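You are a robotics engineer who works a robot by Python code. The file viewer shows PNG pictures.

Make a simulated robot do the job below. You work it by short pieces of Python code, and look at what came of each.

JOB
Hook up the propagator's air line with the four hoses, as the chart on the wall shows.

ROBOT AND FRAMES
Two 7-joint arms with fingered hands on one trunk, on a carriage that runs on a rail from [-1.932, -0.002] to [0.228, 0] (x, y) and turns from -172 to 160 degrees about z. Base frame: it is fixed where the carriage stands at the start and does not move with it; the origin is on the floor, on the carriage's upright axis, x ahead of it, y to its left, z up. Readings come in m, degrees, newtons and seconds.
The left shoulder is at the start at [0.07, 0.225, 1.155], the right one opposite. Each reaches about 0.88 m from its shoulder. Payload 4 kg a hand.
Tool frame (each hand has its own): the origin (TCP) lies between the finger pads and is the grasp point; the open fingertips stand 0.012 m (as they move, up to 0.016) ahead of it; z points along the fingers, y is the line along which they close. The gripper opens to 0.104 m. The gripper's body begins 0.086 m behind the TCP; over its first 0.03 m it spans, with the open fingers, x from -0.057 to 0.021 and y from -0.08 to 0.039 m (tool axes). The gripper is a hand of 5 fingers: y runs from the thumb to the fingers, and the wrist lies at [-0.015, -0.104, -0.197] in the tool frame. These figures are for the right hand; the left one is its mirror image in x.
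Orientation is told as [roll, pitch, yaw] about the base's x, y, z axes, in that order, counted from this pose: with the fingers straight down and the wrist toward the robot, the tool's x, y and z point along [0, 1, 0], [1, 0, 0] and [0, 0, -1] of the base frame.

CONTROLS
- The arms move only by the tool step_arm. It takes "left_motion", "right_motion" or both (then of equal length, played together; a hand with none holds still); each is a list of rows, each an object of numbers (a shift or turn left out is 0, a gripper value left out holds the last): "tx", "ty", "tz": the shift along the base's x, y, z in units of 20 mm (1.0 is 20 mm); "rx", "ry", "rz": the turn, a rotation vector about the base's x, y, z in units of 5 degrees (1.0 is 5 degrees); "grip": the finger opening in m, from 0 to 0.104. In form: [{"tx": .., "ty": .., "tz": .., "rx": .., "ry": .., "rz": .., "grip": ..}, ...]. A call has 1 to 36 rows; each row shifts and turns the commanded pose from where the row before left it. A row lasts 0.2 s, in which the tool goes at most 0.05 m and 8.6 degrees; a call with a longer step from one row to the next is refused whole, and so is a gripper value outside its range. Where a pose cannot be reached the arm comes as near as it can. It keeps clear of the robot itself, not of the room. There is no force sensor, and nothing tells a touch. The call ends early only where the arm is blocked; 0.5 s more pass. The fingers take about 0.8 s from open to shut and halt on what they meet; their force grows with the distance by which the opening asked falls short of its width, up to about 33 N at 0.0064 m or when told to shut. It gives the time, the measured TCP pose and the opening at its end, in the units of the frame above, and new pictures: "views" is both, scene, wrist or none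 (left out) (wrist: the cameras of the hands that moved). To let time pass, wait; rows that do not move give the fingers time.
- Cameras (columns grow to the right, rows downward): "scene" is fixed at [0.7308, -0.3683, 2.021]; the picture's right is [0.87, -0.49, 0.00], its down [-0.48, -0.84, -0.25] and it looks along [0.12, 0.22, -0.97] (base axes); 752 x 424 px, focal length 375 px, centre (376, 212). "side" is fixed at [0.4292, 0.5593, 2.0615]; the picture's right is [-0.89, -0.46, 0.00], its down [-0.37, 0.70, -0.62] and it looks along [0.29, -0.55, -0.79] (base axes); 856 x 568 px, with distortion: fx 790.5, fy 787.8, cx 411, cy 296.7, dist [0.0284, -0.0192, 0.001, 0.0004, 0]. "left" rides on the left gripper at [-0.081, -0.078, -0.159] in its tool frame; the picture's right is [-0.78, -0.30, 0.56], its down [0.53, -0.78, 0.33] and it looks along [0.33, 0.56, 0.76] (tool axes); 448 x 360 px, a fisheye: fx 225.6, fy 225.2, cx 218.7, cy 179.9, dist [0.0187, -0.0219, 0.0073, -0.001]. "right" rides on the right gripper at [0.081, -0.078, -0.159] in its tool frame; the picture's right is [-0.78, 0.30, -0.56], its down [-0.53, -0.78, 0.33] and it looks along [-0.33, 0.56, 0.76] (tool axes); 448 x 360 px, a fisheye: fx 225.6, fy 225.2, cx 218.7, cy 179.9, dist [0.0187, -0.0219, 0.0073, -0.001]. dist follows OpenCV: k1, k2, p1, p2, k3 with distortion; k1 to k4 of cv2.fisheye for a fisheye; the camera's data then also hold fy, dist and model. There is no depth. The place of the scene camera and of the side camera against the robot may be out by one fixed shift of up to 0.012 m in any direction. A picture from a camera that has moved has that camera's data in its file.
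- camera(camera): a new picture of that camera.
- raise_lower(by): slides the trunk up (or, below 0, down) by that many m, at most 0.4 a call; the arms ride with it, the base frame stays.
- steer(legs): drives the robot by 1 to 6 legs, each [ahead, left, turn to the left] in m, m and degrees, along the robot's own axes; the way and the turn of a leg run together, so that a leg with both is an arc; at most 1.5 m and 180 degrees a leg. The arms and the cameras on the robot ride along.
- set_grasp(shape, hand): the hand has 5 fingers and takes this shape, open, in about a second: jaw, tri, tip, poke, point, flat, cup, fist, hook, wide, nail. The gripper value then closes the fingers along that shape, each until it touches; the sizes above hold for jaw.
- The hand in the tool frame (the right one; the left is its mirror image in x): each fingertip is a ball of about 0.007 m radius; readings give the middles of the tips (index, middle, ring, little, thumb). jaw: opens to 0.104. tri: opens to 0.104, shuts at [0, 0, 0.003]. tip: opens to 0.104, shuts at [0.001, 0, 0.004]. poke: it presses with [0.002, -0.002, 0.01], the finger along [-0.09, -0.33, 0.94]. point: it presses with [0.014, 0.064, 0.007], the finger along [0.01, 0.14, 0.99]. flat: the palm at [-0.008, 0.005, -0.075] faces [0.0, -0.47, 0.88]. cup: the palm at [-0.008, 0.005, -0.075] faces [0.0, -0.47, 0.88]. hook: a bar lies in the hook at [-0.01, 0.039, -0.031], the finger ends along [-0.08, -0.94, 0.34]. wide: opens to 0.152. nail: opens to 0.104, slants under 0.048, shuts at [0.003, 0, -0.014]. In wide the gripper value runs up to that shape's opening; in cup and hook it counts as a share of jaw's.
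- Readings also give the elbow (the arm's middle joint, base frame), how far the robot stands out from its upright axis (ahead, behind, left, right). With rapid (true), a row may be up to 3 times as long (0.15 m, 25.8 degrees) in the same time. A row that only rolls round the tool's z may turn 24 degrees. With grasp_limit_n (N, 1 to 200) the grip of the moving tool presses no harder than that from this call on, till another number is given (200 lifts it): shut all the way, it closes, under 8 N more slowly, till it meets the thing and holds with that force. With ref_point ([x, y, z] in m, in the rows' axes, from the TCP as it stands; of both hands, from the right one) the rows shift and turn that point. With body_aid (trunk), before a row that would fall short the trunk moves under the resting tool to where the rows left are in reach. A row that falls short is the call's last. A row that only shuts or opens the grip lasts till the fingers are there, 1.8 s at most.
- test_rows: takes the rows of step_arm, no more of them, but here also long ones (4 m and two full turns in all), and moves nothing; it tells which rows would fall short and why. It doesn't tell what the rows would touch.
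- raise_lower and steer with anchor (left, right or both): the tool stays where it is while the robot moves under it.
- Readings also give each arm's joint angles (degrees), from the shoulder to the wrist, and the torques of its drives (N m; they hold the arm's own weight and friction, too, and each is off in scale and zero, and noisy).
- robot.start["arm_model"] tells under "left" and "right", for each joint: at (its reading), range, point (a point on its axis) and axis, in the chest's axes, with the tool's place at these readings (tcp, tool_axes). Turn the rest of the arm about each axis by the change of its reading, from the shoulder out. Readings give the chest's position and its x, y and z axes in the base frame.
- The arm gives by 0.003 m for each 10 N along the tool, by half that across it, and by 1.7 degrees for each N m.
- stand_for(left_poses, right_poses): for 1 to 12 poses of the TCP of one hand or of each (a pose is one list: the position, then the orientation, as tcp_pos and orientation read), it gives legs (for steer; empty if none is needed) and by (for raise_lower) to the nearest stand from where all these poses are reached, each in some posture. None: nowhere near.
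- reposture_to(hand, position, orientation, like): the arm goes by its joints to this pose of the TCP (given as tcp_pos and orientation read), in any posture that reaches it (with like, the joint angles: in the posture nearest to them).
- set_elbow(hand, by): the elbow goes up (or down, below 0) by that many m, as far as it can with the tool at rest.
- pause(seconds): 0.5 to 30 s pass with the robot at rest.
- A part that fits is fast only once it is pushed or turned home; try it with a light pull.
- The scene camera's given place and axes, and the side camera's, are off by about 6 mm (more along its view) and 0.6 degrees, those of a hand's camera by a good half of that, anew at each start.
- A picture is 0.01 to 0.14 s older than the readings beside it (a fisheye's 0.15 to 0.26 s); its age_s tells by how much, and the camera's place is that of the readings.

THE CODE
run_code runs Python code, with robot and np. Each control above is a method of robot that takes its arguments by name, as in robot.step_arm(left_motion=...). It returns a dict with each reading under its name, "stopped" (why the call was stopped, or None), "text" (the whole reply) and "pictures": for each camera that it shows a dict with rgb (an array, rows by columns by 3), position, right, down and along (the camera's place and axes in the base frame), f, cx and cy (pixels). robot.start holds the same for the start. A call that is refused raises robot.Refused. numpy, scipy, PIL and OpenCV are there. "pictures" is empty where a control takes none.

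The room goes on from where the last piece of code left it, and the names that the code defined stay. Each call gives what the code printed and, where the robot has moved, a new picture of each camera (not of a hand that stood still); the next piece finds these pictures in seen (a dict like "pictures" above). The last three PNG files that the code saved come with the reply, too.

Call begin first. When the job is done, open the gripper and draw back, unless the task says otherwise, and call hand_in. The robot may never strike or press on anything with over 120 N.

Request:
begin()

```text
The code runs in /workdir/runs/start0.
clock: 0.0
left_tcp_pos: [0.5958, 0.169, 1.1959]
left_orientation: [0.0, 0.0, 0.0]
left_opening: 0.1037
left_shape: jaw
left_fingertips: [[-0.0061, 0.0576, 0.0033], [0.0106, 0.0586, 0.0038], [0.0282, 0.0598, -0.0001], [0.0429, 0.0578, -0.0188], [0.0005, -0.0593, 0.0019]]
left_joint angles: [94.0, 32.4, -52.1, 92.4, 62.0, -107.7, 46.2]
left_joint torques: [17.65, -1.71, 6.46, 0.72, -0.53, 0.43, -0.17]
left_elbow: [0.3632, 0.3943, 1.1864]
right_tcp_pos: [0.4013, -0.3324, 1.212]
right_orientation: [0.0, 0.0, 0.0]
right_opening: 0.1038
right_shape: jaw
right_fingertips: [[0.0058, 0.0588, 0.0029], [-0.0107, 0.0591, 0.003], [-0.0282, 0.0594, 0.0001], [-0.0429, 0.0569, -0.019], [-0.0001, -0.059, 0.0017]]
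right_joint angles: [88.9, 68.7, -32.1, 120.6, -90.6, 115.2, -135.0]
right_joint torques: [7.72, 0.15, 4.1, -2.17, -0.47, -0.68, -0.05]
right_elbow: [0.2054, -0.5374, 1.1669]
trunk travel left (down, up): [-0.65, 0.29]
robot x, y, heading: [-0.0003, -0.0046, 0.1]
stands out: [0.672, 2.152, 0.475, 0.616]
chest position: [-0.0, -0.0002, 1.1549]
chest axes: [[1.0, 0.0, 0.0], [0.0, 1.0, 0.0], [0.0, 0.0, 1.0]]
at 0 s; pictures: scene, right, left, side
```

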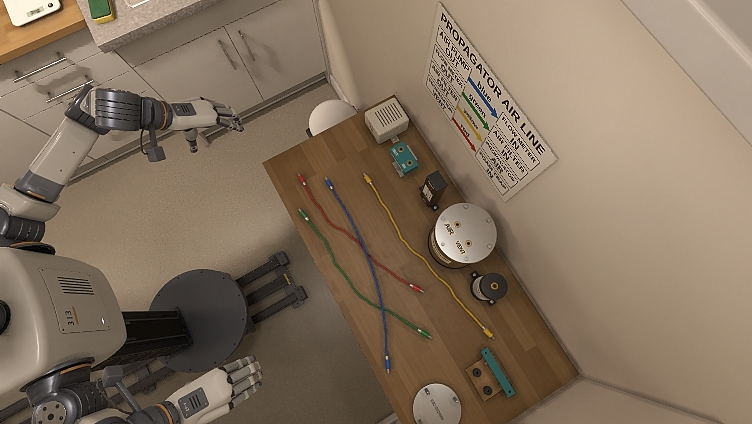

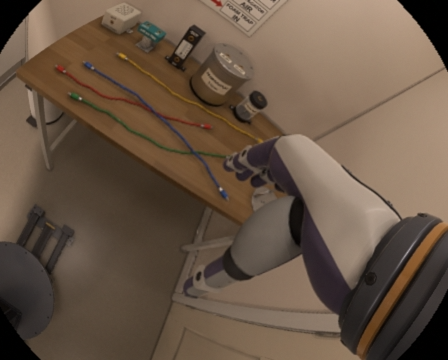

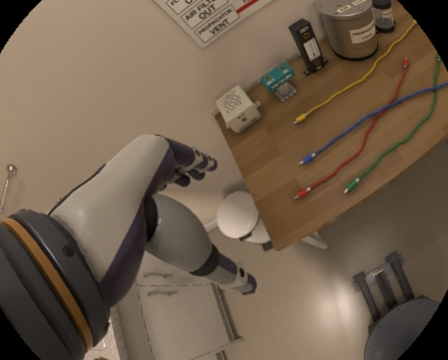

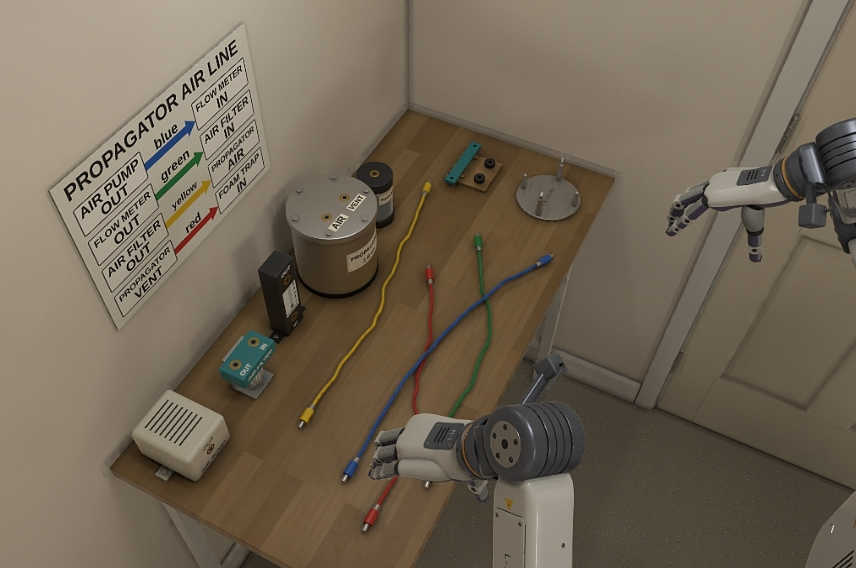

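```python
import numpy as np, cv2, json, time
from PIL import Image
print(robot.start.keys())
for k,p in robot.start['pictures'].items():
    print(k,{a:b for a,b in p.items() if a!='rgb'})
print(robot.start['arm_model'])
def crop(p,x0,y0,x1,y1,s,name,grid=0):
    im=p['rgb'] if isinstance(p,dict) else p
    im=np.asarray(im)[y0:y1,x0:x1]
    im=cv2.resize(im,None,fx=s,fy=s,interpolation=cv2.INTER_CUBIC)
    im=im.copy()
    if grid:
        for x in range((x0//grid+1)*grid,x1,grid):
            X=int((x-x0+0.5)*s); cv2.line(im,(X,0),(X,8),(255,255,0),1); cv2.putText(im,str(x),(X-12,20),0,0.4,(255,255,0),1)
        for y in range((y0//grid+1)*grid,y1,grid):
            Y=int((y-y0+0.5)*s); cv2.line(im,(0,Y),(8,Y),(255,255,0),1); cv2.putText(im,str(y),(10,Y+4),0,0.4,(255,255,0),1)
    if name: Image.fromarray(im).save(name)
    return im
P0=robot.start['pictures']
crop(P0['side'],110,140,450,500,3,'a.png',20)
crop(P0['scene'],270,80,560,400,4,'b.png',20)
crop(P0['side'],40,20,290,340,3,'c.png',20)
```

```text
dict_keys(['stopped', 'text', 'clock', 'left_tcp_pos', 'left_orientation', 'left_opening', 'left_shape', 'left_fingertips', 'left_joint angles', 'left_joint torques', 'left_elbow', 'right_tcp_pos', 'right_orientation', 'right_opening', 'right_shape', 'right_fingertips', 'right_joint angles', 'right_joint torques', 'right_elbow', 'trunk travel left (down, up)', 'robot x, y, heading', 'stands out', 'chest position', 'chest axes', 'pictures', 'arm_model'])
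scene {'position': array([ 0.7308, -0.3683,  2.021 ]), 'right': array([ 0.8696, -0.4937,  0.    ]), 'down': array([-0.4778, -0.8417, -0.2516]), 'along': array([ 0.1242,  0.2188, -0.9678]), 'f': 374.9, 'cx': 376.0, 'cy': 212.0, 'age_s': 0.082}
right {'position': array([ 0.3219, -0.2494,  1.3712]), 'right': array([ 0.2952, -0.7768,  0.5563]), 'down': array([-0.7768, -0.5341, -0.3334]), 'along': array([ 0.5562, -0.3338, -0.7611]), 'f': 225.6, 'cx': 218.7, 'cy': 179.9, 'fy': 225.2, 'dist': array([ 0.0187, -0.0219,  0.0073, -0.001 ]), 'model': 'fisheye', 'age_s': 0.191}
left {'position': array([0.5172, 0.0889, 1.3546]), 'right': array([-0.2951, -0.7768, -0.5563]), 'down': array([-0.7777,  0.5335, -0.3324]), 'along': array([ 0.5551,  0.3345, -0.7616]), 'f': 225.6, 'cx': 218.7, 'cy': 179.9, 'fy': 225.2, 'dist': array([ 0.0187, -0.0219,  0.0073, -0.001 ]), 'model': 'fisheye', 'age_s': 0.181}
side {'position': array([0.4292, 0.5593, 2.0615]), 'right': array([-0.8854, -0.4648,  0.    ]), 'down': array([-0.3651,  0.6955, -0.6189]), 'along': array([ 0.2876, -0.548 , -0.7855]), 'f': 790.5, 'cx': 411.0, 'cy': 296.7, 'fy': 787.8, 'dist': array([ 0.0284, -0.0192,  0.001 ,  0.0004,  0.    ]), 'model': 'radial', 'age_s': 0.059}
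{'left': {'at': [93.99, 32.44, -52.06, 92.36, 61.99, -107.7, 46.18], 'range': [[-66.0, 170.0], [-23.0, 147.0], [-147.0, 147.0], [2.0, 144.0], [-164.0, 164.0], [-115.0, 115.0], [-172.0, 172.0]], 'point': [[0.07, 0.155, 0.0], [0.07, 0.225, 0.0], [0.1558, 0.2797, 0.006], [0.3638, 0.3941, 0.0329], [0.4162, 0.3339, 0.1001], [0.4911, 0.1844, 0.2393], [0.5242, 0.1844, 0.1954]], 'axis': [[0.0, -1.0, 0.0], [-0.0697, 0.0, 0.9976], [-0.8419, -0.5365, -0.0588], [0.384, -0.5189, -0.7637], [-0.3442, 0.6871, -0.6399], [-0.5761, -0.6927, -0.4339], [-0.6017, 0.0, 0.7988]], 'slides': [False, False, False, False, False, False, False], 'tcp': [0.5955, 0.1694, 0.0421], 'tool_axes': [[-0.0004, 1.0, -0.0003], [1.0, 0.0004, -0.0002], [-0.0002, -0.0003, -1.0]]}, 'right': {'at': [88.92, 68.71, -32.09, 120.6, -90.55, 115.16, -134.95], 'range': [[-66.0, 170.0], [-23.0, 147.0], [-147.0, 147.0], [2.0, 144.0], [-164.0, 164.0], [-115.0, 115.0], [-172.0, 172.0]], 'point': [[0.07, -0.155, 0.0], [0.07, -0.225, 0.0], [0.107, -0.32, -0.0007], [0.2036, -0.5379, 0.0144], [0.2412, -0.4864, 0.097], [0.2967, -0.3471, 0.2547], [0.3298, -0.3471, 0.2108]], 'axis': [[0.0, -1.0, 0.0], [-0.0189, 0.0, -0.9998], [0.3631, -0.9317, -0.0069], [-0.7792, -0.3077, 0.5461], [0.2549, 0.6404, 0.7245], [-0.5651, 0.7067, -0.4258], [0.6018, 0.0, -0.7986]], 'slides': [False, False, False, False, False, False, False], 'tcp': [0.4011, -0.3321, 0.0574], 'tool_axes': [[0.0002, 1.0, 0.0002], [1.0, -0.0002, 0.0], [0.0, 0.0002, -1.0]]}}
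at 0 s; pictures: a.png, b.png, c.png
```

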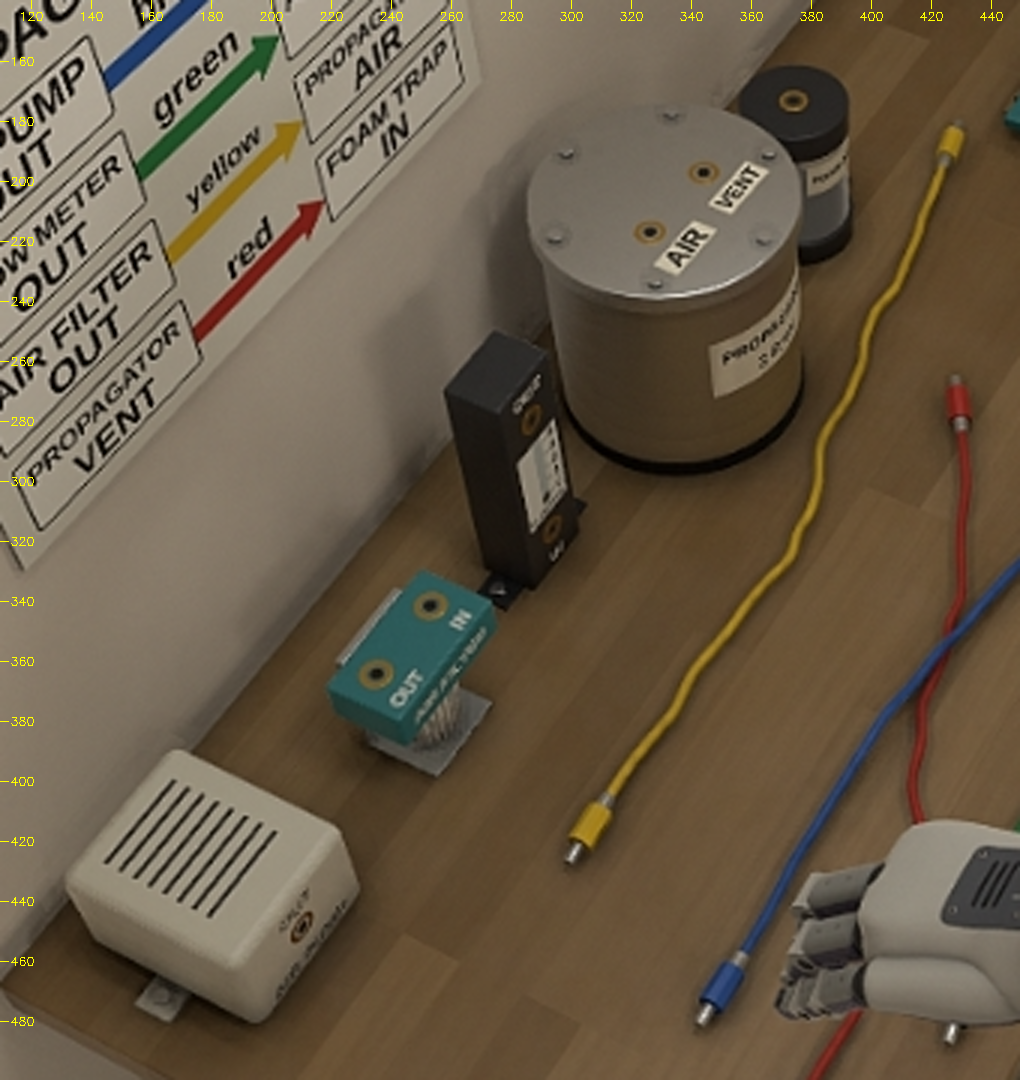

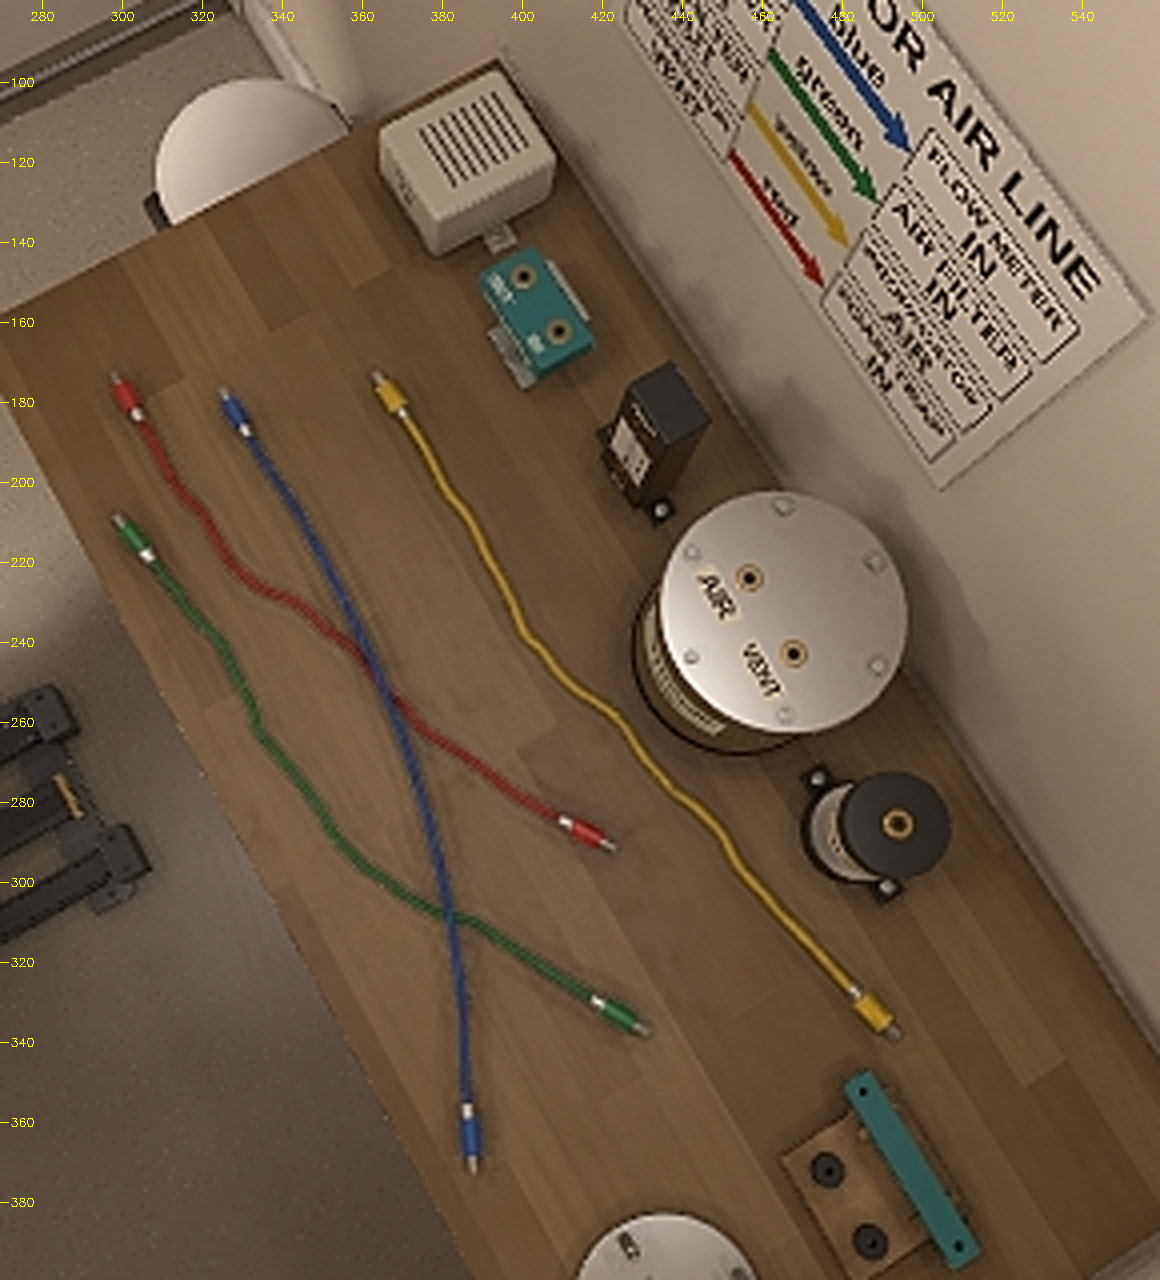

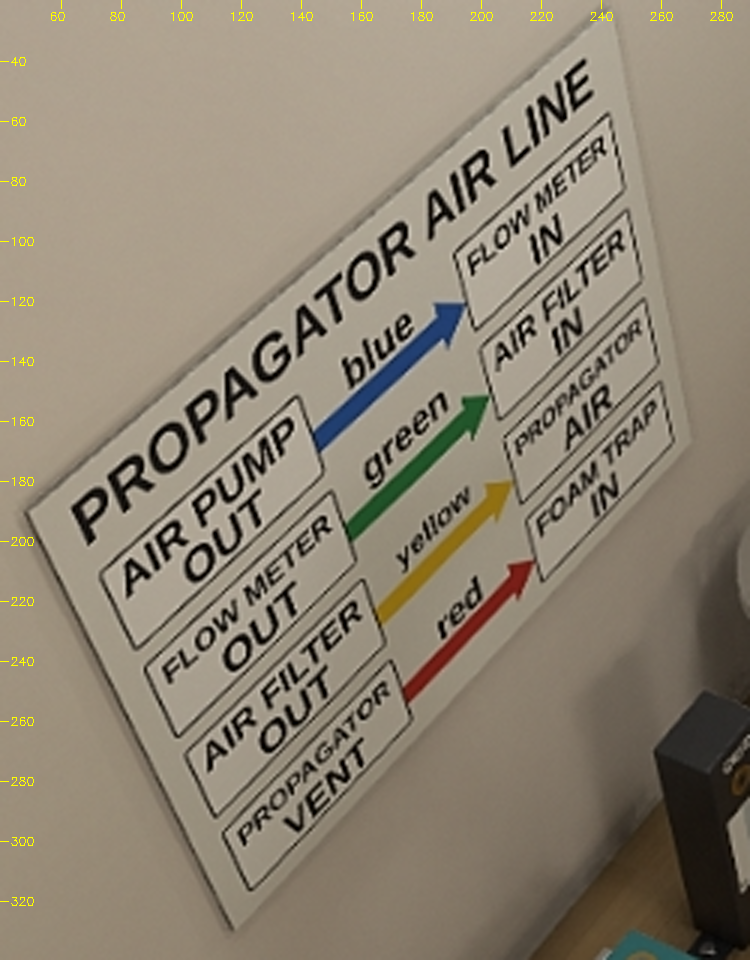

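```python
from scipy.spatial.transform import Rotation as Rot
np.set_printoptions(precision=4,suppress=True,linewidth=160)
def Kmat(p): return np.array([[p['f'],0,p['cx']],[0,p.get('fy',p['f']),p['cy']],[0,0,1.]])
def Rc(p):
    M=np.array([p['right'],p['down'],p['along']],float)
    u,s,vt=np.linalg.svd(M); return u@vt
def ray(p,uv):
    uv=np.array(uv,float).reshape(1,1,2); m=p.get('model')
    if m=='fisheye': n=cv2.fisheye.undistortPoints(uv,Kmat(p),np.array(p['dist'],float))[0,0]
    elif m=='radial': n=cv2.undistortPoints(uv,Kmat(p),np.array(p['dist'],float))[0,0]
    else: n=(uv[0,0]-[p['cx'],p['cy']])/p['f']
    d=Rc(p).T@np.array([n[0],n[1],1]); return np.array(p['position'],float),d/np.linalg.norm(d)
def proj(p,X):
    X=np.atleast_2d(np.array(X,float)); c=(X-p['position'])@Rc(p).T; m=p.get('model')
    if m=='fisheye':
        r=np.hypot(c[:,0],c[:,1]); th=np.arctan2(r,c[:,2]); k=p['dist']
        td=th*(1+k[0]*th**2+k[1]*th**4+k[2]*th**6+k[3]*th**8); s=td/np.maximum(r,1e-12)
        o=np.stack([c[:,0]*s*p['f']+p['cx'],c[:,1]*s*p['fy']+p['cy']],1)
    elif m=='radial': o=cv2.projectPoints(c,np.zeros(3),np.zeros(3),Kmat(p),np.array(p['dist'],float))[0][:,0]
    else: o=c[:,:2]/c[:,2:]*p['f']+[p['cx'],p['cy']]
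    return o[0] if len(o)==1 else o
def tri(obs):
    A=np.zeros((3,3));b=np.zeros(3)
    for p,uv in obs:
        o,d=ray(p,uv); M=np.eye(3)-np.outer(d,d); A+=M;b+=M@o
    X=np.linalg.solve(A,b)
    return X,[np.round(proj(p,X)-uv,1) for p,uv in obs]
def onz(p,uv,z):
    o,d=ray(p,uv); return o+d*(z-o[2])/d[2]
def a2(x,y): return (110+(x+.5)/3-.5,140+(y+.5)/3-.5)
def b2(x,y): return (270+(x+.5)/4-.5,80+(y+.5)/4-.5)
S,D=P0['scene'],P0['side']
pts={'fOUT':(b2(523,276),a2(376,674)),'fIN':(b2(559,331),a2(430,605)),'AIR':(b2(749,578),a2(650,232)),'VENT':(b2(793,654),a2(703,172)),'trap':(b2(898,823),a2(794,100)),
'yL':(b2(390,392),a2(590,826)),'yR':(b2(874,1012),a2(951,141)),'bL':(b2(234,410),a2(720,986)),'rR':(b2(587,833),a2(958,402)),'pump':(b2(403,190),a2(301,927)),
'mtop':(b2(671,364),a2(444,389))}
for k,(u,v) in pts.items(): print(k,*tri([(S,u),(D,v)]))
crop(P0['right'],40,0,290,200,5,'a.png',20)
crop(P0['left'],200,0,448,220,5,'b.png',20)
```

```text
fOUT [1.049  0.029  0.9077] [array([ 0.7, -0.9]), array([2. , 0.7])]
fIN [ 1.0497 -0.0259  0.9075] [array([ 0.7, -0.8]), array([1.8, 0.6])]
AIR [ 1.0442 -0.2783  0.9968] [array([ 0.6, -0.7]), array([1.2, 0.4])]
VENT [ 1.0416 -0.3386  0.9973] [array([ 0.6, -0.7]), array([1.3, 0.4])]
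trap [ 1.056  -0.4757  0.9408] [array([ 0.4, -0.4]), array([0.7, 0.2])]
yL [0.9192 0.0214 0.8266] [array([ 0.4, -0.5]), array([1.1, 0.3])]
yR [ 0.9942 -0.595   0.8285] [array([ 0.3, -0.3]), array([0.6, 0.1])]
bL [0.7984 0.0734 0.8242] [array([ 0.6, -0.7]), array([1.8, 0.4])]
rR [ 0.8749 -0.3732  0.826 ] [array([ 0.4, -0.5]), array([1. , 0.2])]
pump [1.0136 0.1647 0.859 ] [array([ 0.6, -0.7]), array([1.8, 0.6])]
mtop [ 1.0839 -0.1145  0.994 ] [array([ 1. , -1.1]), array([2.3, 0.9])]
at 0 s; pictures: a.png, b.png
```

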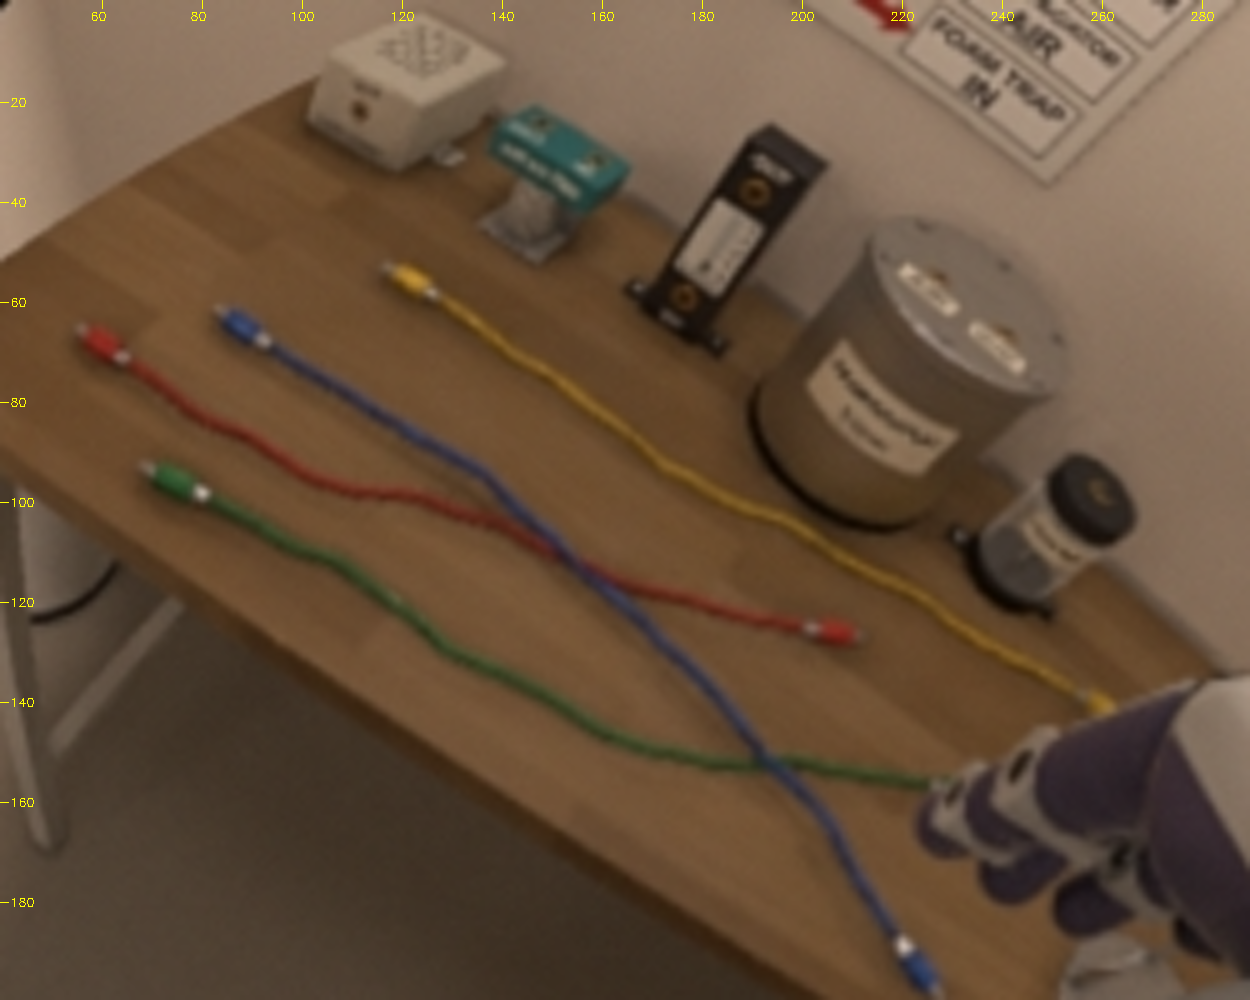

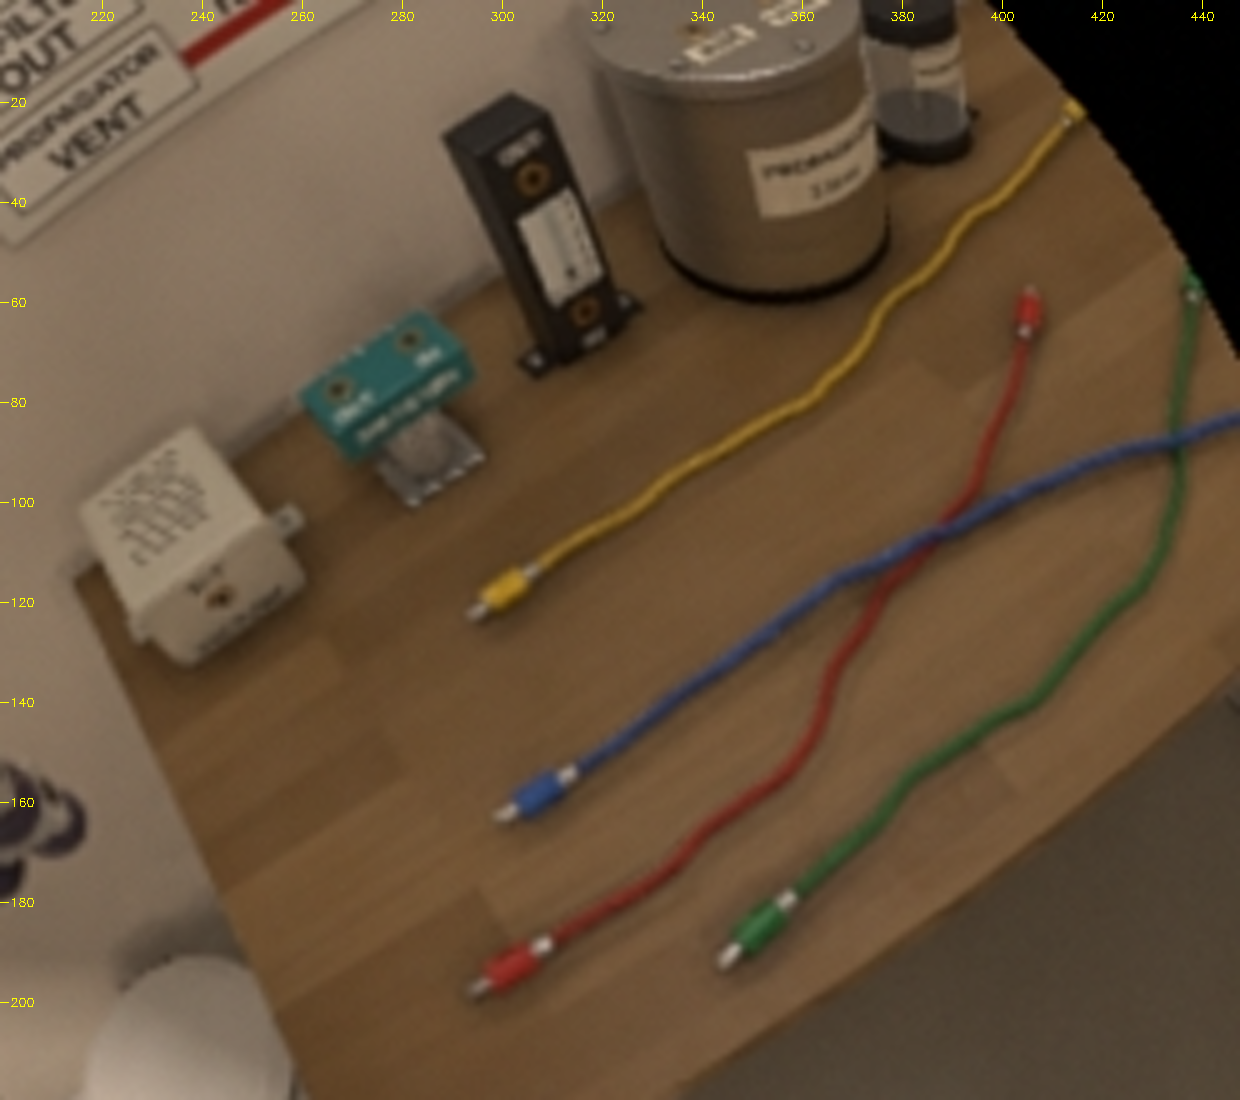

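```python
R0=np.array([[0,1,0],[1,0,0],[0,0,-1.]]).T
def o2R(o): return Rot.from_euler('xyz',o,degrees=True).as_matrix()@R0
def R2o(R): return Rot.from_matrix(R@R0.T).as_euler('xyz',degrees=True)
st=dict(robot.start)
def upd(r):
    st.update({k:v for k,v in r.items() if k!='pictures'})
    if r.get('stopped'): print('STOPPED:',r['stopped'])
    return r
def pose(h): return np.array(st[h+'_tcp_pos'],float),o2R(st[h+'_orientation'])
for nm,uv in dict(c1=(263,162),c2=(395,94),c3=(580,375),c4=(400,423)).items(): print(nm,onz(S,uv,0.818))
ims=[]
for sh in ['tri','tip','nail']:
    r=upd(robot.set_grasp(shape=sh,hand='right')); print(sh,'open',r['right_fingertips'])
    r=upd(robot.step_arm(right_motion=[{'grip':0.016},{},{}],views='both')); print(sh,r['right_opening'],r['right_fingertips'],list(r['pictures']))
    a=crop(r['pictures']['right'],130,90,400,330,2,None)
    pp=r['pictures'].get('side') or robot.camera(camera='side')['pictures']['side']
    b=crop(pp,660,120,840,280,3,None)
    ims.append(np.hstack([a,b]))
print(r['text'])
Image.fromarray(np.vstack(ims)).save('a.png')
```

```text
c1 [0.6353 0.2496 0.818 ]
c2 [1.1622 0.2527 0.818 ]
c3 [ 1.166  -0.8326  0.818 ]
c4 [ 0.6343 -0.679   0.818 ]
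tri open [[0.0089, 0.0583, 0.0031], [-0.0093, 0.0589, 0.0044], [-0.0244, -0.0071, -0.0512], [-0.0374, -0.0086, -0.0559], [-0.0001, -0.059, 0.0017]]
tri 0.0159 [[0.0095, 0.0155, 0.0042], [-0.0092, 0.0141, 0.0046], [-0.0251, -0.0072, -0.0553], [-0.036, -0.0075, -0.0618], [0.0004, -0.0144, 0.0021]] ['scene', 'right']
tip open [[0.001, 0.0574, 0.0025], [-0.0096, -0.0055, -0.043], [-0.0251, -0.0072, -0.0553], [-0.036, -0.0075, -0.0618], [0.0006, -0.0592, 0.0022]]
tip 0.0132 [[0.0005, 0.0137, 0.0036], [-0.009, -0.004, -0.0471], [-0.0251, -0.0072, -0.0553], [-0.037, -0.008, -0.0622], [-0.0007, -0.0158, 0.0026]] ['scene', 'right']
nail open [[-0.0006, 0.0575, 0.0022], [-0.009, -0.004, -0.0471], [-0.0251, -0.0072, -0.0553], [-0.037, -0.008, -0.0622], [-0.0006, -0.0588, 0.0027]]
nail 0.0163 [[0.0028, 0.0158, -0.0135], [-0.009, -0.004, -0.0471], [-0.0252, -0.0064, -0.0558], [-0.036, -0.0078, -0.0616], [0.003, -0.016, -0.0146]] ['scene', 'right']
clock: 9.8
left_tcp_pos: [0.5958, 0.169, 1.196]
left_orientation: [0.0, 0.0, 0.0]
left_opening: 0.1037
left_shape: jaw
left_fingertips: [[-0.0061, 0.0576, 0.0033], [0.0106, 0.0586, 0.0038], [0.0282, 0.0598, -0.0001], [0.0429, 0.0578, -0.0188], [0.0005, -0.0593, 0.0019]]
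left_joint angles: [94.0, 32.4, -52.1, 92.4, 62.0, -107.7, 46.2]
left_joint torques: [17.76, -1.65, 6.57, 0.5, -0.55, 0.48, -0.17]
left_elbow: [0.3632, 0.3943, 1.1864]
right_tcp_pos: [0.4012, -0.3324, 1.212]
right_orientation: [0.0, 0.0, 0.0]
right_opening: 0.0163
right_shape: nail
right_fingertips: [[0.0028, 0.0158, -0.0135], [-0.009, -0.004, -0.0471], [-0.0252, -0.0064, -0.0558], [-0.036, -0.0078, -0.0616], [0.003, -0.016, -0.0146]]
right_joint angles: [88.9, 68.7, -32.1, 120.6, -90.6, 115.2, -134.9]
right_joint torques: [7.59, 0.45, 3.92, -1.99, -0.44, -0.63, -0.06]
right_elbow: [0.2054, -0.5374, 1.1669]
right joints allow a turn about the tool's z of: [110.0, -40.0]
trunk travel left (down, up): [-0.65, 0.29]
robot x, y, heading: [-0.0003, -0.0046, 0.1]
stands out: [0.672, 2.152, 0.475, 0.616]
chest position: [-0.0, -0.0002, 1.1549]
chest axes: [[1.0, 0.0, 0.0], [0.0, 1.0, 0.0], [0.0, 0.0, 1.0]]
at 10 s; pictures: scene, right, side, a.png
```

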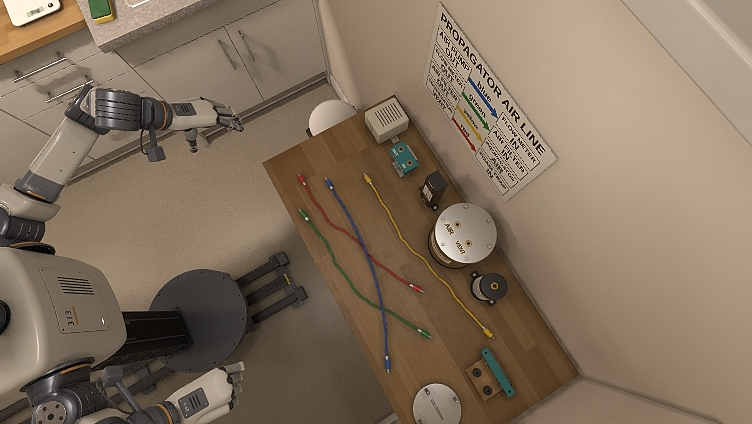

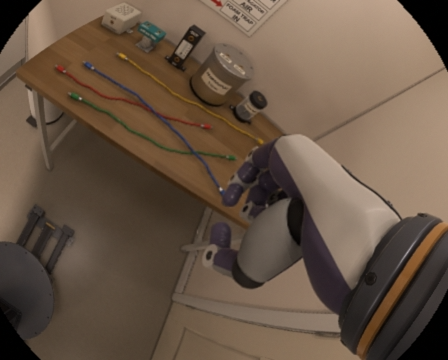

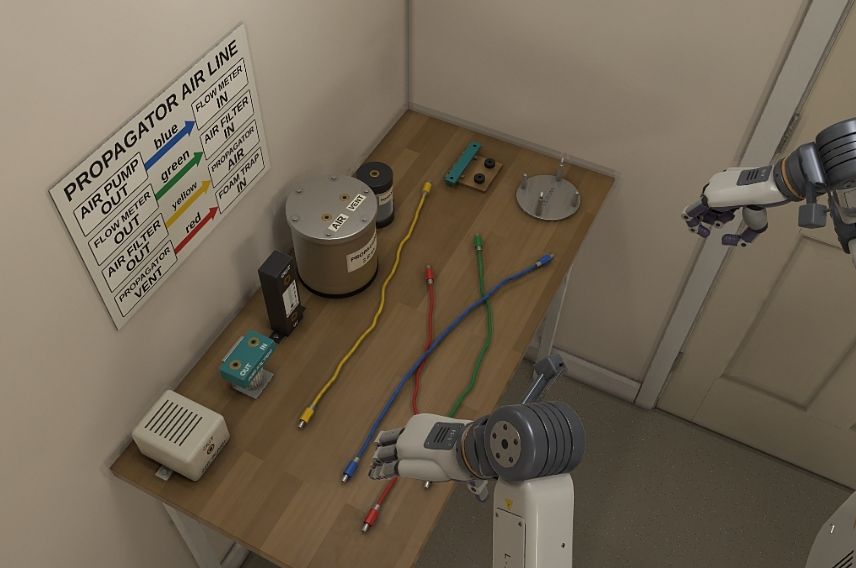

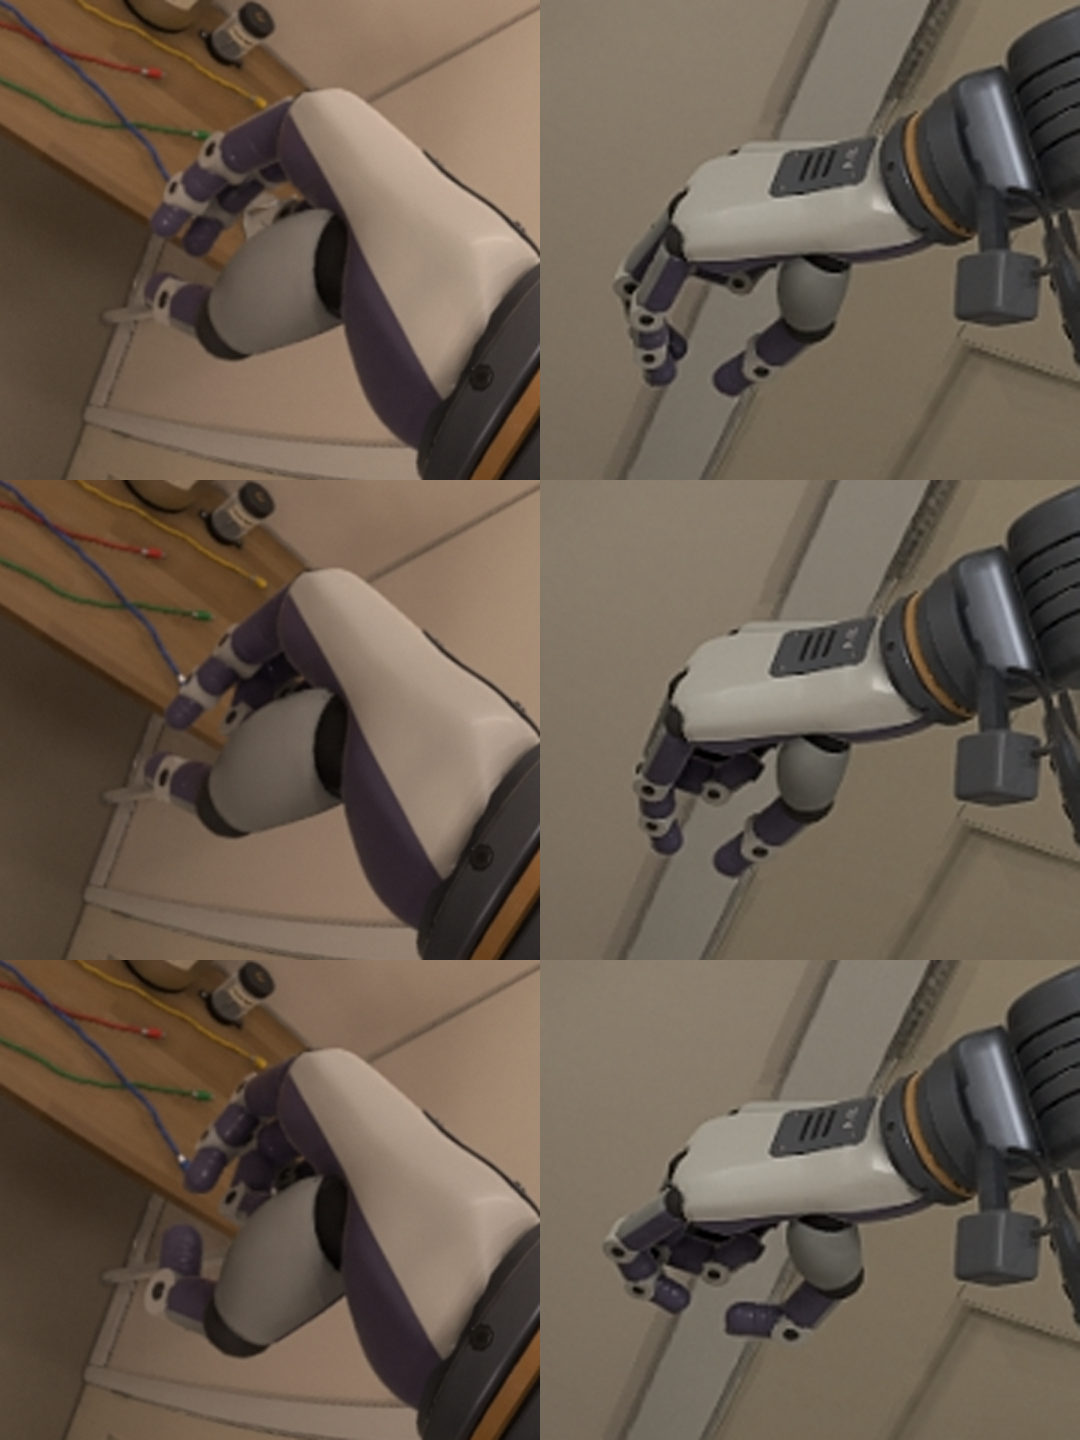

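```python
from scipy.optimize import least_squares
AM=robot.start['arm_model']
def fk_chest(h,q):
    m=AM[h]; R=np.eye(3); t=np.zeros(3); P=[]
    for i in range(7):
        a=np.array(m['axis'][i]);a=a/np.linalg.norm(a); p=np.array(m['point'][i])
        P.append(R@p+t)
        Ri=Rot.from_rotvec(a*np.radians(q[i]-m['at'][i])).as_matrix()
        t=t+R@(p-Ri@p); R=R@Ri
    return R@np.array(m['tcp'])+t, R@np.array(m['tool_axes']).T, np.array(P)
def chest(): return np.array(st['chest position'],float),np.array(st['chest axes'],float).T
def Rz(d): return Rot.from_euler('z',d,degrees=True).as_matrix()
def Ry(d): return Rot.from_euler('y',d,degrees=True).as_matrix()
def Rx(d): return Rot.from_euler('x',d,degrees=True).as_matrix()
def fk(h,q,ch=None):
    c,C=ch or chest(); p,R,P=fk_chest(h,q); return C@p+c,C@R,P@C.T+c
def ik(h,p,R,q0=None,ch=None,w=1e-4):
    rg=np.array(AM[h]['range']); q0=np.clip(np.array(q0 if q0 is not None else st[h+'_joint angles'],float),rg[:,0]+1.1,rg[:,1]-1.1)
    def f(q):
        a,B,_=fk(h,q,ch); return np.r_[(a-p)*10,Rot.from_matrix(B@R.T).as_rotvec(),w*np.radians(q-q0)]
    s=least_squares(f,q0,bounds=(rg[:,0]+1,rg[:,1]-1),x_scale=30,max_nfev=60)
    return s.x,np.linalg.norm(s.fun[:6])
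def mkrows(p0,Ra,p1,Rb,v=0.03,w=6,n=None):
    dp=np.array(p1)-p0; rv=Rot.from_matrix(Rb@Ra.T).as_rotvec(degrees=True)
    n=n or max(1,int(np.ceil(max(np.linalg.norm(dp)/v,np.linalg.norm(rv)/w)-1e-9)))
    a=dp/n/0.02; b=rv/n/5
    return [dict(tx=float(a[0]),ty=float(a[1]),tz=float(a[2]),rx=float(b[0]),ry=float(b[1]),rz=float(b[2])) for _ in range(n)]
def show(h):
    print(h,np.array(st[h+'_tcp_pos']),st[h+'_orientation'],'open',st[h+'_opening'],'q',st[h+'_joint angles'],'elb',st[h+'_elbow'],'chest',st['chest position'])
def move(h,p=None,R=None,v=0.03,w=6,grip=None,quiet=False,**kw):
    p0,Ra=pose(h); p=p0 if p is None else np.array(p,float); R=Ra if R is None else R
    rows=mkrows(p0,Ra,p,R,v,w)
    if grip is not None: rows[0]['grip']=grip
    for i in range(0,len(rows),36):
        r=upd(robot.step_arm(**{h+'_motion':rows[i:i+36]},**kw))
        if r['stopped']: break
    p1,Rb=pose(h)
    if not quiet:
        show(h); print('   err mm',np.round((p1-p)*1000,1),'deg',np.round(Rot.from_matrix(Rb@R.T).as_rotvec(degrees=True),2))
    return r
def rel(h,d,v=0.01,**kw):
    rows=mkrows(np.zeros(3),np.eye(3),np.array(d,float),np.eye(3),v)
    return upd(robot.step_arm(**{h+'_motion':rows},**kw))
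def test(h,p,R):
    p0,Ra=pose(h); r=robot.test_rows(**{h+'_motion':mkrows(p0,Ra,p,R,0.05,8)}); print(r['text']); return r
LOG=[]
def snap(c):
    r=upd(robot.camera(camera=c)); p=dict(r['pictures'][c]); p['cam']=c
    if c in('left','right'): p['tp'],p['tR']=pose(c)
    p['st']=dict(st); p['id']=len(LOG); LOG.append(p); return p
r=upd(robot.set_grasp(shape='tip',hand='right'))
r=upd(robot.set_grasp(shape='tip',hand='left'))
r=upd(robot.steer(legs=[[0.22,0,0]])); print(r['text'])
for h in('left','right'): print(fk(h,st[h+'_joint angles'])[0])
r=robot.camera(camera='left'); print(r['text'])
```

```text
clock: 14.7
left_tcp_pos: [0.8101, 0.1721, 1.1965]
left_orientation: [0.1, 0.0, 0.3]
left_opening: 0.104
left_shape: tip
left_fingertips: [[-0.0011, 0.058, 0.002], [0.0087, -0.0045, -0.0469], [0.0249, -0.007, -0.056], [0.0366, -0.0075, -0.0622], [0.0, -0.0598, 0.0016]]
left_joint angles: [94.0, 32.4, -52.1, 92.4, 62.0, -107.7, 46.2]
left_joint torques: [17.8, -1.55, 6.34, 0.72, -0.55, 0.42, -0.14]
left_elbow: [0.5802, 0.3964, 1.1888]
right_tcp_pos: [0.6172, -0.3299, 1.2126]
right_orientation: [0.0, 0.0, 0.2]
right_opening: 0.097
right_shape: tip
right_fingertips: [[-0.0003, 0.0579, 0.0015], [-0.009, -0.004, -0.0471], [-0.0252, -0.0064, -0.0558], [-0.036, -0.0078, -0.0616], [0.0, -0.059, 0.0007]]
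right_joint angles: [88.9, 68.7, -32.1, 120.6, -90.6, 115.2, -134.9]
right_joint torques: [7.45, 0.28, 3.96, -2.04, -0.43, -0.68, -0.05]
right_elbow: [0.4207, -0.5391, 1.1677]
trunk travel left (down, up): [-0.65, 0.29]
robot x, y, heading: [0.2166, -0.0008, 0.3]
stands out: [0.662, 2.368, 0.475, 0.616]
chest position: [0.2157, 0.0006, 1.1557]
chest axes: [[1.0, 0.0041, 0.0006], [-0.0041, 1.0, 0.0], [-0.0006, 0.0, 1.0]]
[0.8103 0.1719 1.198 ]
[ 0.6182 -0.33    1.2132]
taken
at 16 s; pictures: scene, right, left, side
```

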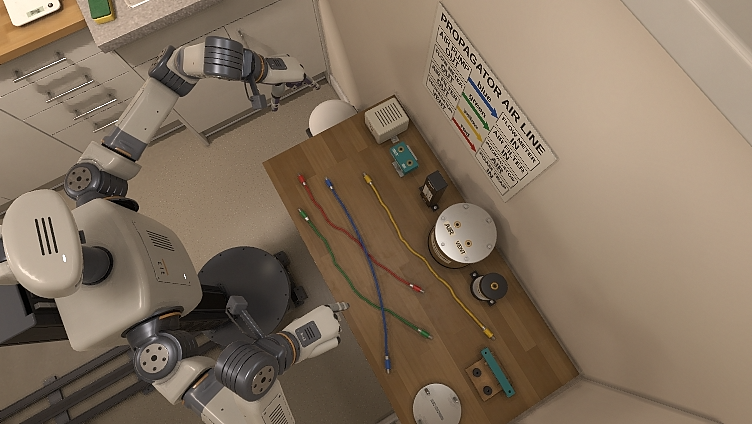

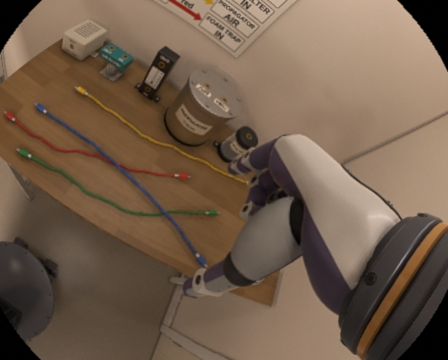

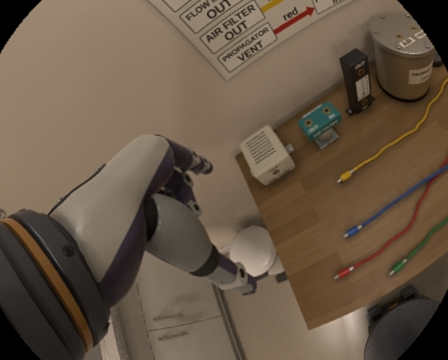

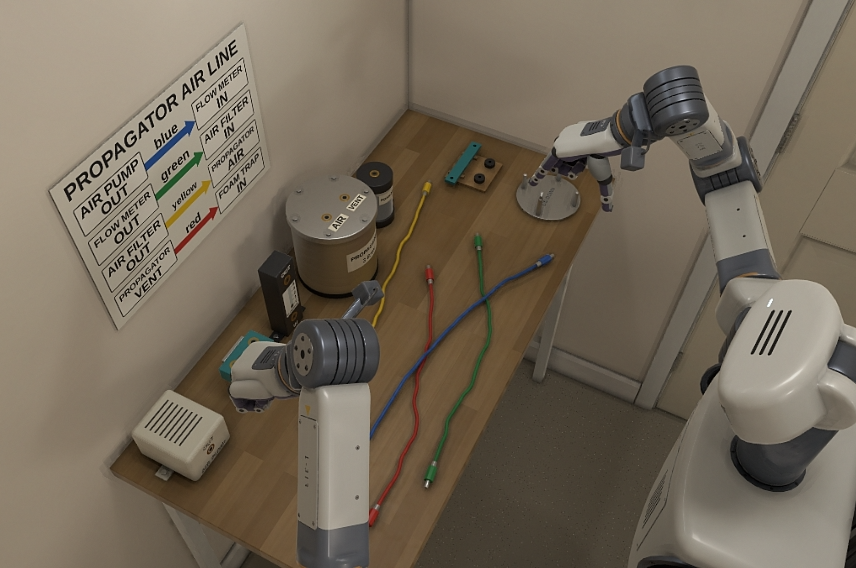

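```python
TZ=0.818
HS=[((0,0.017,0.003),0.008),((0,-0.017,0.003),0.008),((0.003,0.03,-0.02),0.01),((0.005,0.04,-0.04),0.012),((0.008,0.02,-0.08),0.016),((-0.043,0.015,-0.085),0.016),
((-0.01,0.033,-0.05),0.011),((-0.028,0.03,-0.055),0.011),((-0.045,0.025,-0.06),0.011),((-0.036,-0.008,-0.06),0.009),((-0.025,-0.007,-0.055),0.009),
((-0.016,-0.02,-0.10),0.04),((-0.015,-0.06,-0.138),0.048),((-0.015,-0.104,-0.197),0.068),((0.086,-0.086,-0.17),0.03),((0.002,-0.045,-0.06),0.022),((0,-0.042,-0.025),0.012)]
def hand_pts(h,p,R):
    X=np.array([a for a,_ in HS],float); 
    if h=='left': X[:,0]*=-1
    return X@R.T+p,np.array([b for _,b in HS])
def dbox(X,lo,hi):
    d=np.maximum(np.array(lo)-X,X-np.array(hi)); return np.linalg.norm(np.maximum(d,0),axis=1)+np.minimum(d.max(1),0)
def dcyl(X,c,r,z):
    d=np.stack([np.hypot(X[:,0]-c[0],X[:,1]-c[1])-r,X[:,2]-z],1); return np.linalg.norm(np.maximum(d,0),axis=1)+np.minimum(d.max(1),0)
def envd(X):
    return {'table':dbox(X,(0.63,-0.84,0),(1.17,0.255,TZ)),'wall':1.155-X[:,0],'rwall':X[:,1]+0.83,
    'pump':dbox(X,(1.013,0.12,0),(1.125,0.21,0.892)),'filter':dbox(X,(1.025,-0.045,0),(1.085,0.05,0.908)),'meter':dbox(X,(1.043,-0.157,0),(1.087,-0.112,0.997)),
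    'prop':dcyl(X,(1.043,-0.308),0.09,0.999),'trap':dcyl(X,(1.056,-0.476),0.04,0.941),'capper':dbox(X,(0.88,-0.8,0),(1.03,-0.63,0.9)),'disc':dcyl(X,(0.75,-0.68),0.085,0.9)}
def clear(h,p,R,q=None,ch=None,skip=0):
    X,r=hand_pts(h,p,R); X=X[skip:]; r=r[skip:]; idx=list(range(skip,len(HS)))
    if q is not None:
        P=fk(h,q,ch)[2]; A=np.vstack([np.linspace(P[1],P[3],5),np.linspace(P[3],P[5],6)]); X=np.vstack([X,A]); r=np.r_[r,np.full(11,0.065)]; idx+=['arm']*11
    E=envd(X); k=min(E,key=lambda k:(E[k]-r).min()); return round(float((E[k]-r).min()),3),k,idx[int((E[k]-r).argmin())]
def pathclear(h,p,R,n=8,skip=0):
    p0,Ra=pose(h); rv=Rot.from_matrix(R@Ra.T).as_rotvec()
    return min(clear(h,p0+(np.array(p)-p0)*t,Rot.from_rotvec(rv*t).as_matrix()@Ra,skip=skip) for t in np.linspace(0,1,n+1)[1:])
CAM0={}
for h in('left','right'):
    p=P0[h]; tp=np.array(robot.start[h+'_tcp_pos']); CAM0[h]=(R0.T@(p['position']-tp),Rc(p)@R0)
print(CAM0)
CAM=dict(CAM0)
def vcam(h,tp,tR,C=None):
    c,M=(C or CAM)[h]; p={k:v for k,v in P0[h].items() if k!='rgb'}; A=M@tR.T
    p.update(position=tp+tR@c,right=A[0],down=A[1],along=A[2]); return p
PORT={'pump':[1.0136,0.1647,0.859],'fOUT':[1.049,0.029,0.9077],'fIN':[1.0497,-0.0259,0.9075],'mIN':[1.045,-0.135,0.86],'mOUT':[1.045,-0.135,0.96],'AIR':[1.0442,-0.2783,0.9968],'VENT':[1.0416,-0.3386,0.9973],'trap':[1.056,-0.4757,0.9408]}
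sv=[([0.85,-0.45,1.08],[0,0,0]),([0.98,-0.5,1.07],[0,-5,10]),([0.98,-0.32,1.07],[0,-5,20]),([0.88,-0.28,0.96],[0,-15,0]),([0.92,-0.12,0.94],[0,-15,10]),([0.9,-0.02,0.92],[0,-20,20])]
q=st['right_joint angles']
for p,o in sv:
    R=o2R(o); q,e=ik('right',np.array(p),R,q); c=vcam('right',np.array(p),R)
    print(p,o,np.round(q),round(e,3),clear('right',np.array(p),R,q)); print('   ',{k:tuple(int(t) for t in proj(c,v)) for k,v in PORT.items()})
```

```text
{'left': (array([-0.0801, -0.0786, -0.1587]), array([[-0.7768, -0.2951,  0.5563],
       [ 0.5335, -0.7777,  0.3324],
       [ 0.3345,  0.5551,  0.7616]])), 'right': (array([ 0.083 , -0.0794, -0.1592]), array([[-0.7767,  0.2952, -0.5563],
       [-0.5341, -0.7769,  0.3335],
       [-0.3338,  0.5562,  0.7611]]))}
[0.85, -0.45, 1.08] [0, 0, 0] [  72.   58.  -40.   80. -115.   86. -169.] 0.0 (0.149, 'prop', 0)
    {'pump': (-12, 35), 'fOUT': (25, 30), 'fIN': (39, 39), 'mIN': (68, 78), 'mOUT': (73, 41), 'AIR': (139, 65), 'VENT': (169, 86), 'trap': (220, 145)}
[0.98, -0.5, 1.07] [0, -5, 10] [ 108.   50. -109.   54.  -90.   44. -171.] 0.307 (0.118, 'prop', 0)
    {'pump': (-27, 39), 'fOUT': (0, 39), 'fIN': (8, 50), 'mIN': (29, 95), 'mOUT': (30, 55), 'AIR': (80, 86), 'VENT': (108, 115), 'trap': (175, 195)}
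[0.98, -0.32, 1.07] [0, -5, 20] [ 104.   43.  -99.   62.  -90.   51. -171.] 0.157 (0.059, 'prop', 1)
    {'pump': (26, 59), 'fOUT': (64, 73), 'fIN': (77, 91), 'mIN': (102, 150), 'mOUT': (114, 115), 'AIR': (188, 180), 'VENT': (218, 216), 'trap': (255, 278)}
[0.88, -0.28, 0.96] [0, -15, 0] [  96.   58. -103.  102. -135.   49. -115.] 0.0 (0.038, 'prop', 3)
    {'pump': (-3, 44), 'fOUT': (59, 42), 'fIN': (82, 57), 'mIN': (122, 117), 'mOUT': (150, 66), 'AIR': (251, 110), 'VENT': (282, 137), 'trap': (306, 197)}
[0.92, -0.12, 0.94] [0, -15, 10] [  88.   36.  -96.   91. -137.   51. -116.] 0.0 (0.079, 'prop', 8)
    {'pump': (61, 75), 'fOUT': (148, 95), 'fIN': (178, 120), 'mIN': (215, 191), 'mOUT': (263, 152), 'AIR': (347, 206), 'VENT': (365, 229), 'trap': (365, 271)}
[0.9, -0.02, 0.92] [0, -20, 20] [  82.   28.  -94.   91. -149.   48. -112.] 0.0 (0.085, 'table', 1)
    {'pump': (133, 109), 'fOUT': (225, 144), 'fIN': (251, 171), 'mIN': (275, 237), 'mOUT': (326, 205), 'AIR': (387, 251), 'VENT': (399, 271), 'trap': (393, 309)}
at 16 s; pictures: none, as the robot has not moved
```

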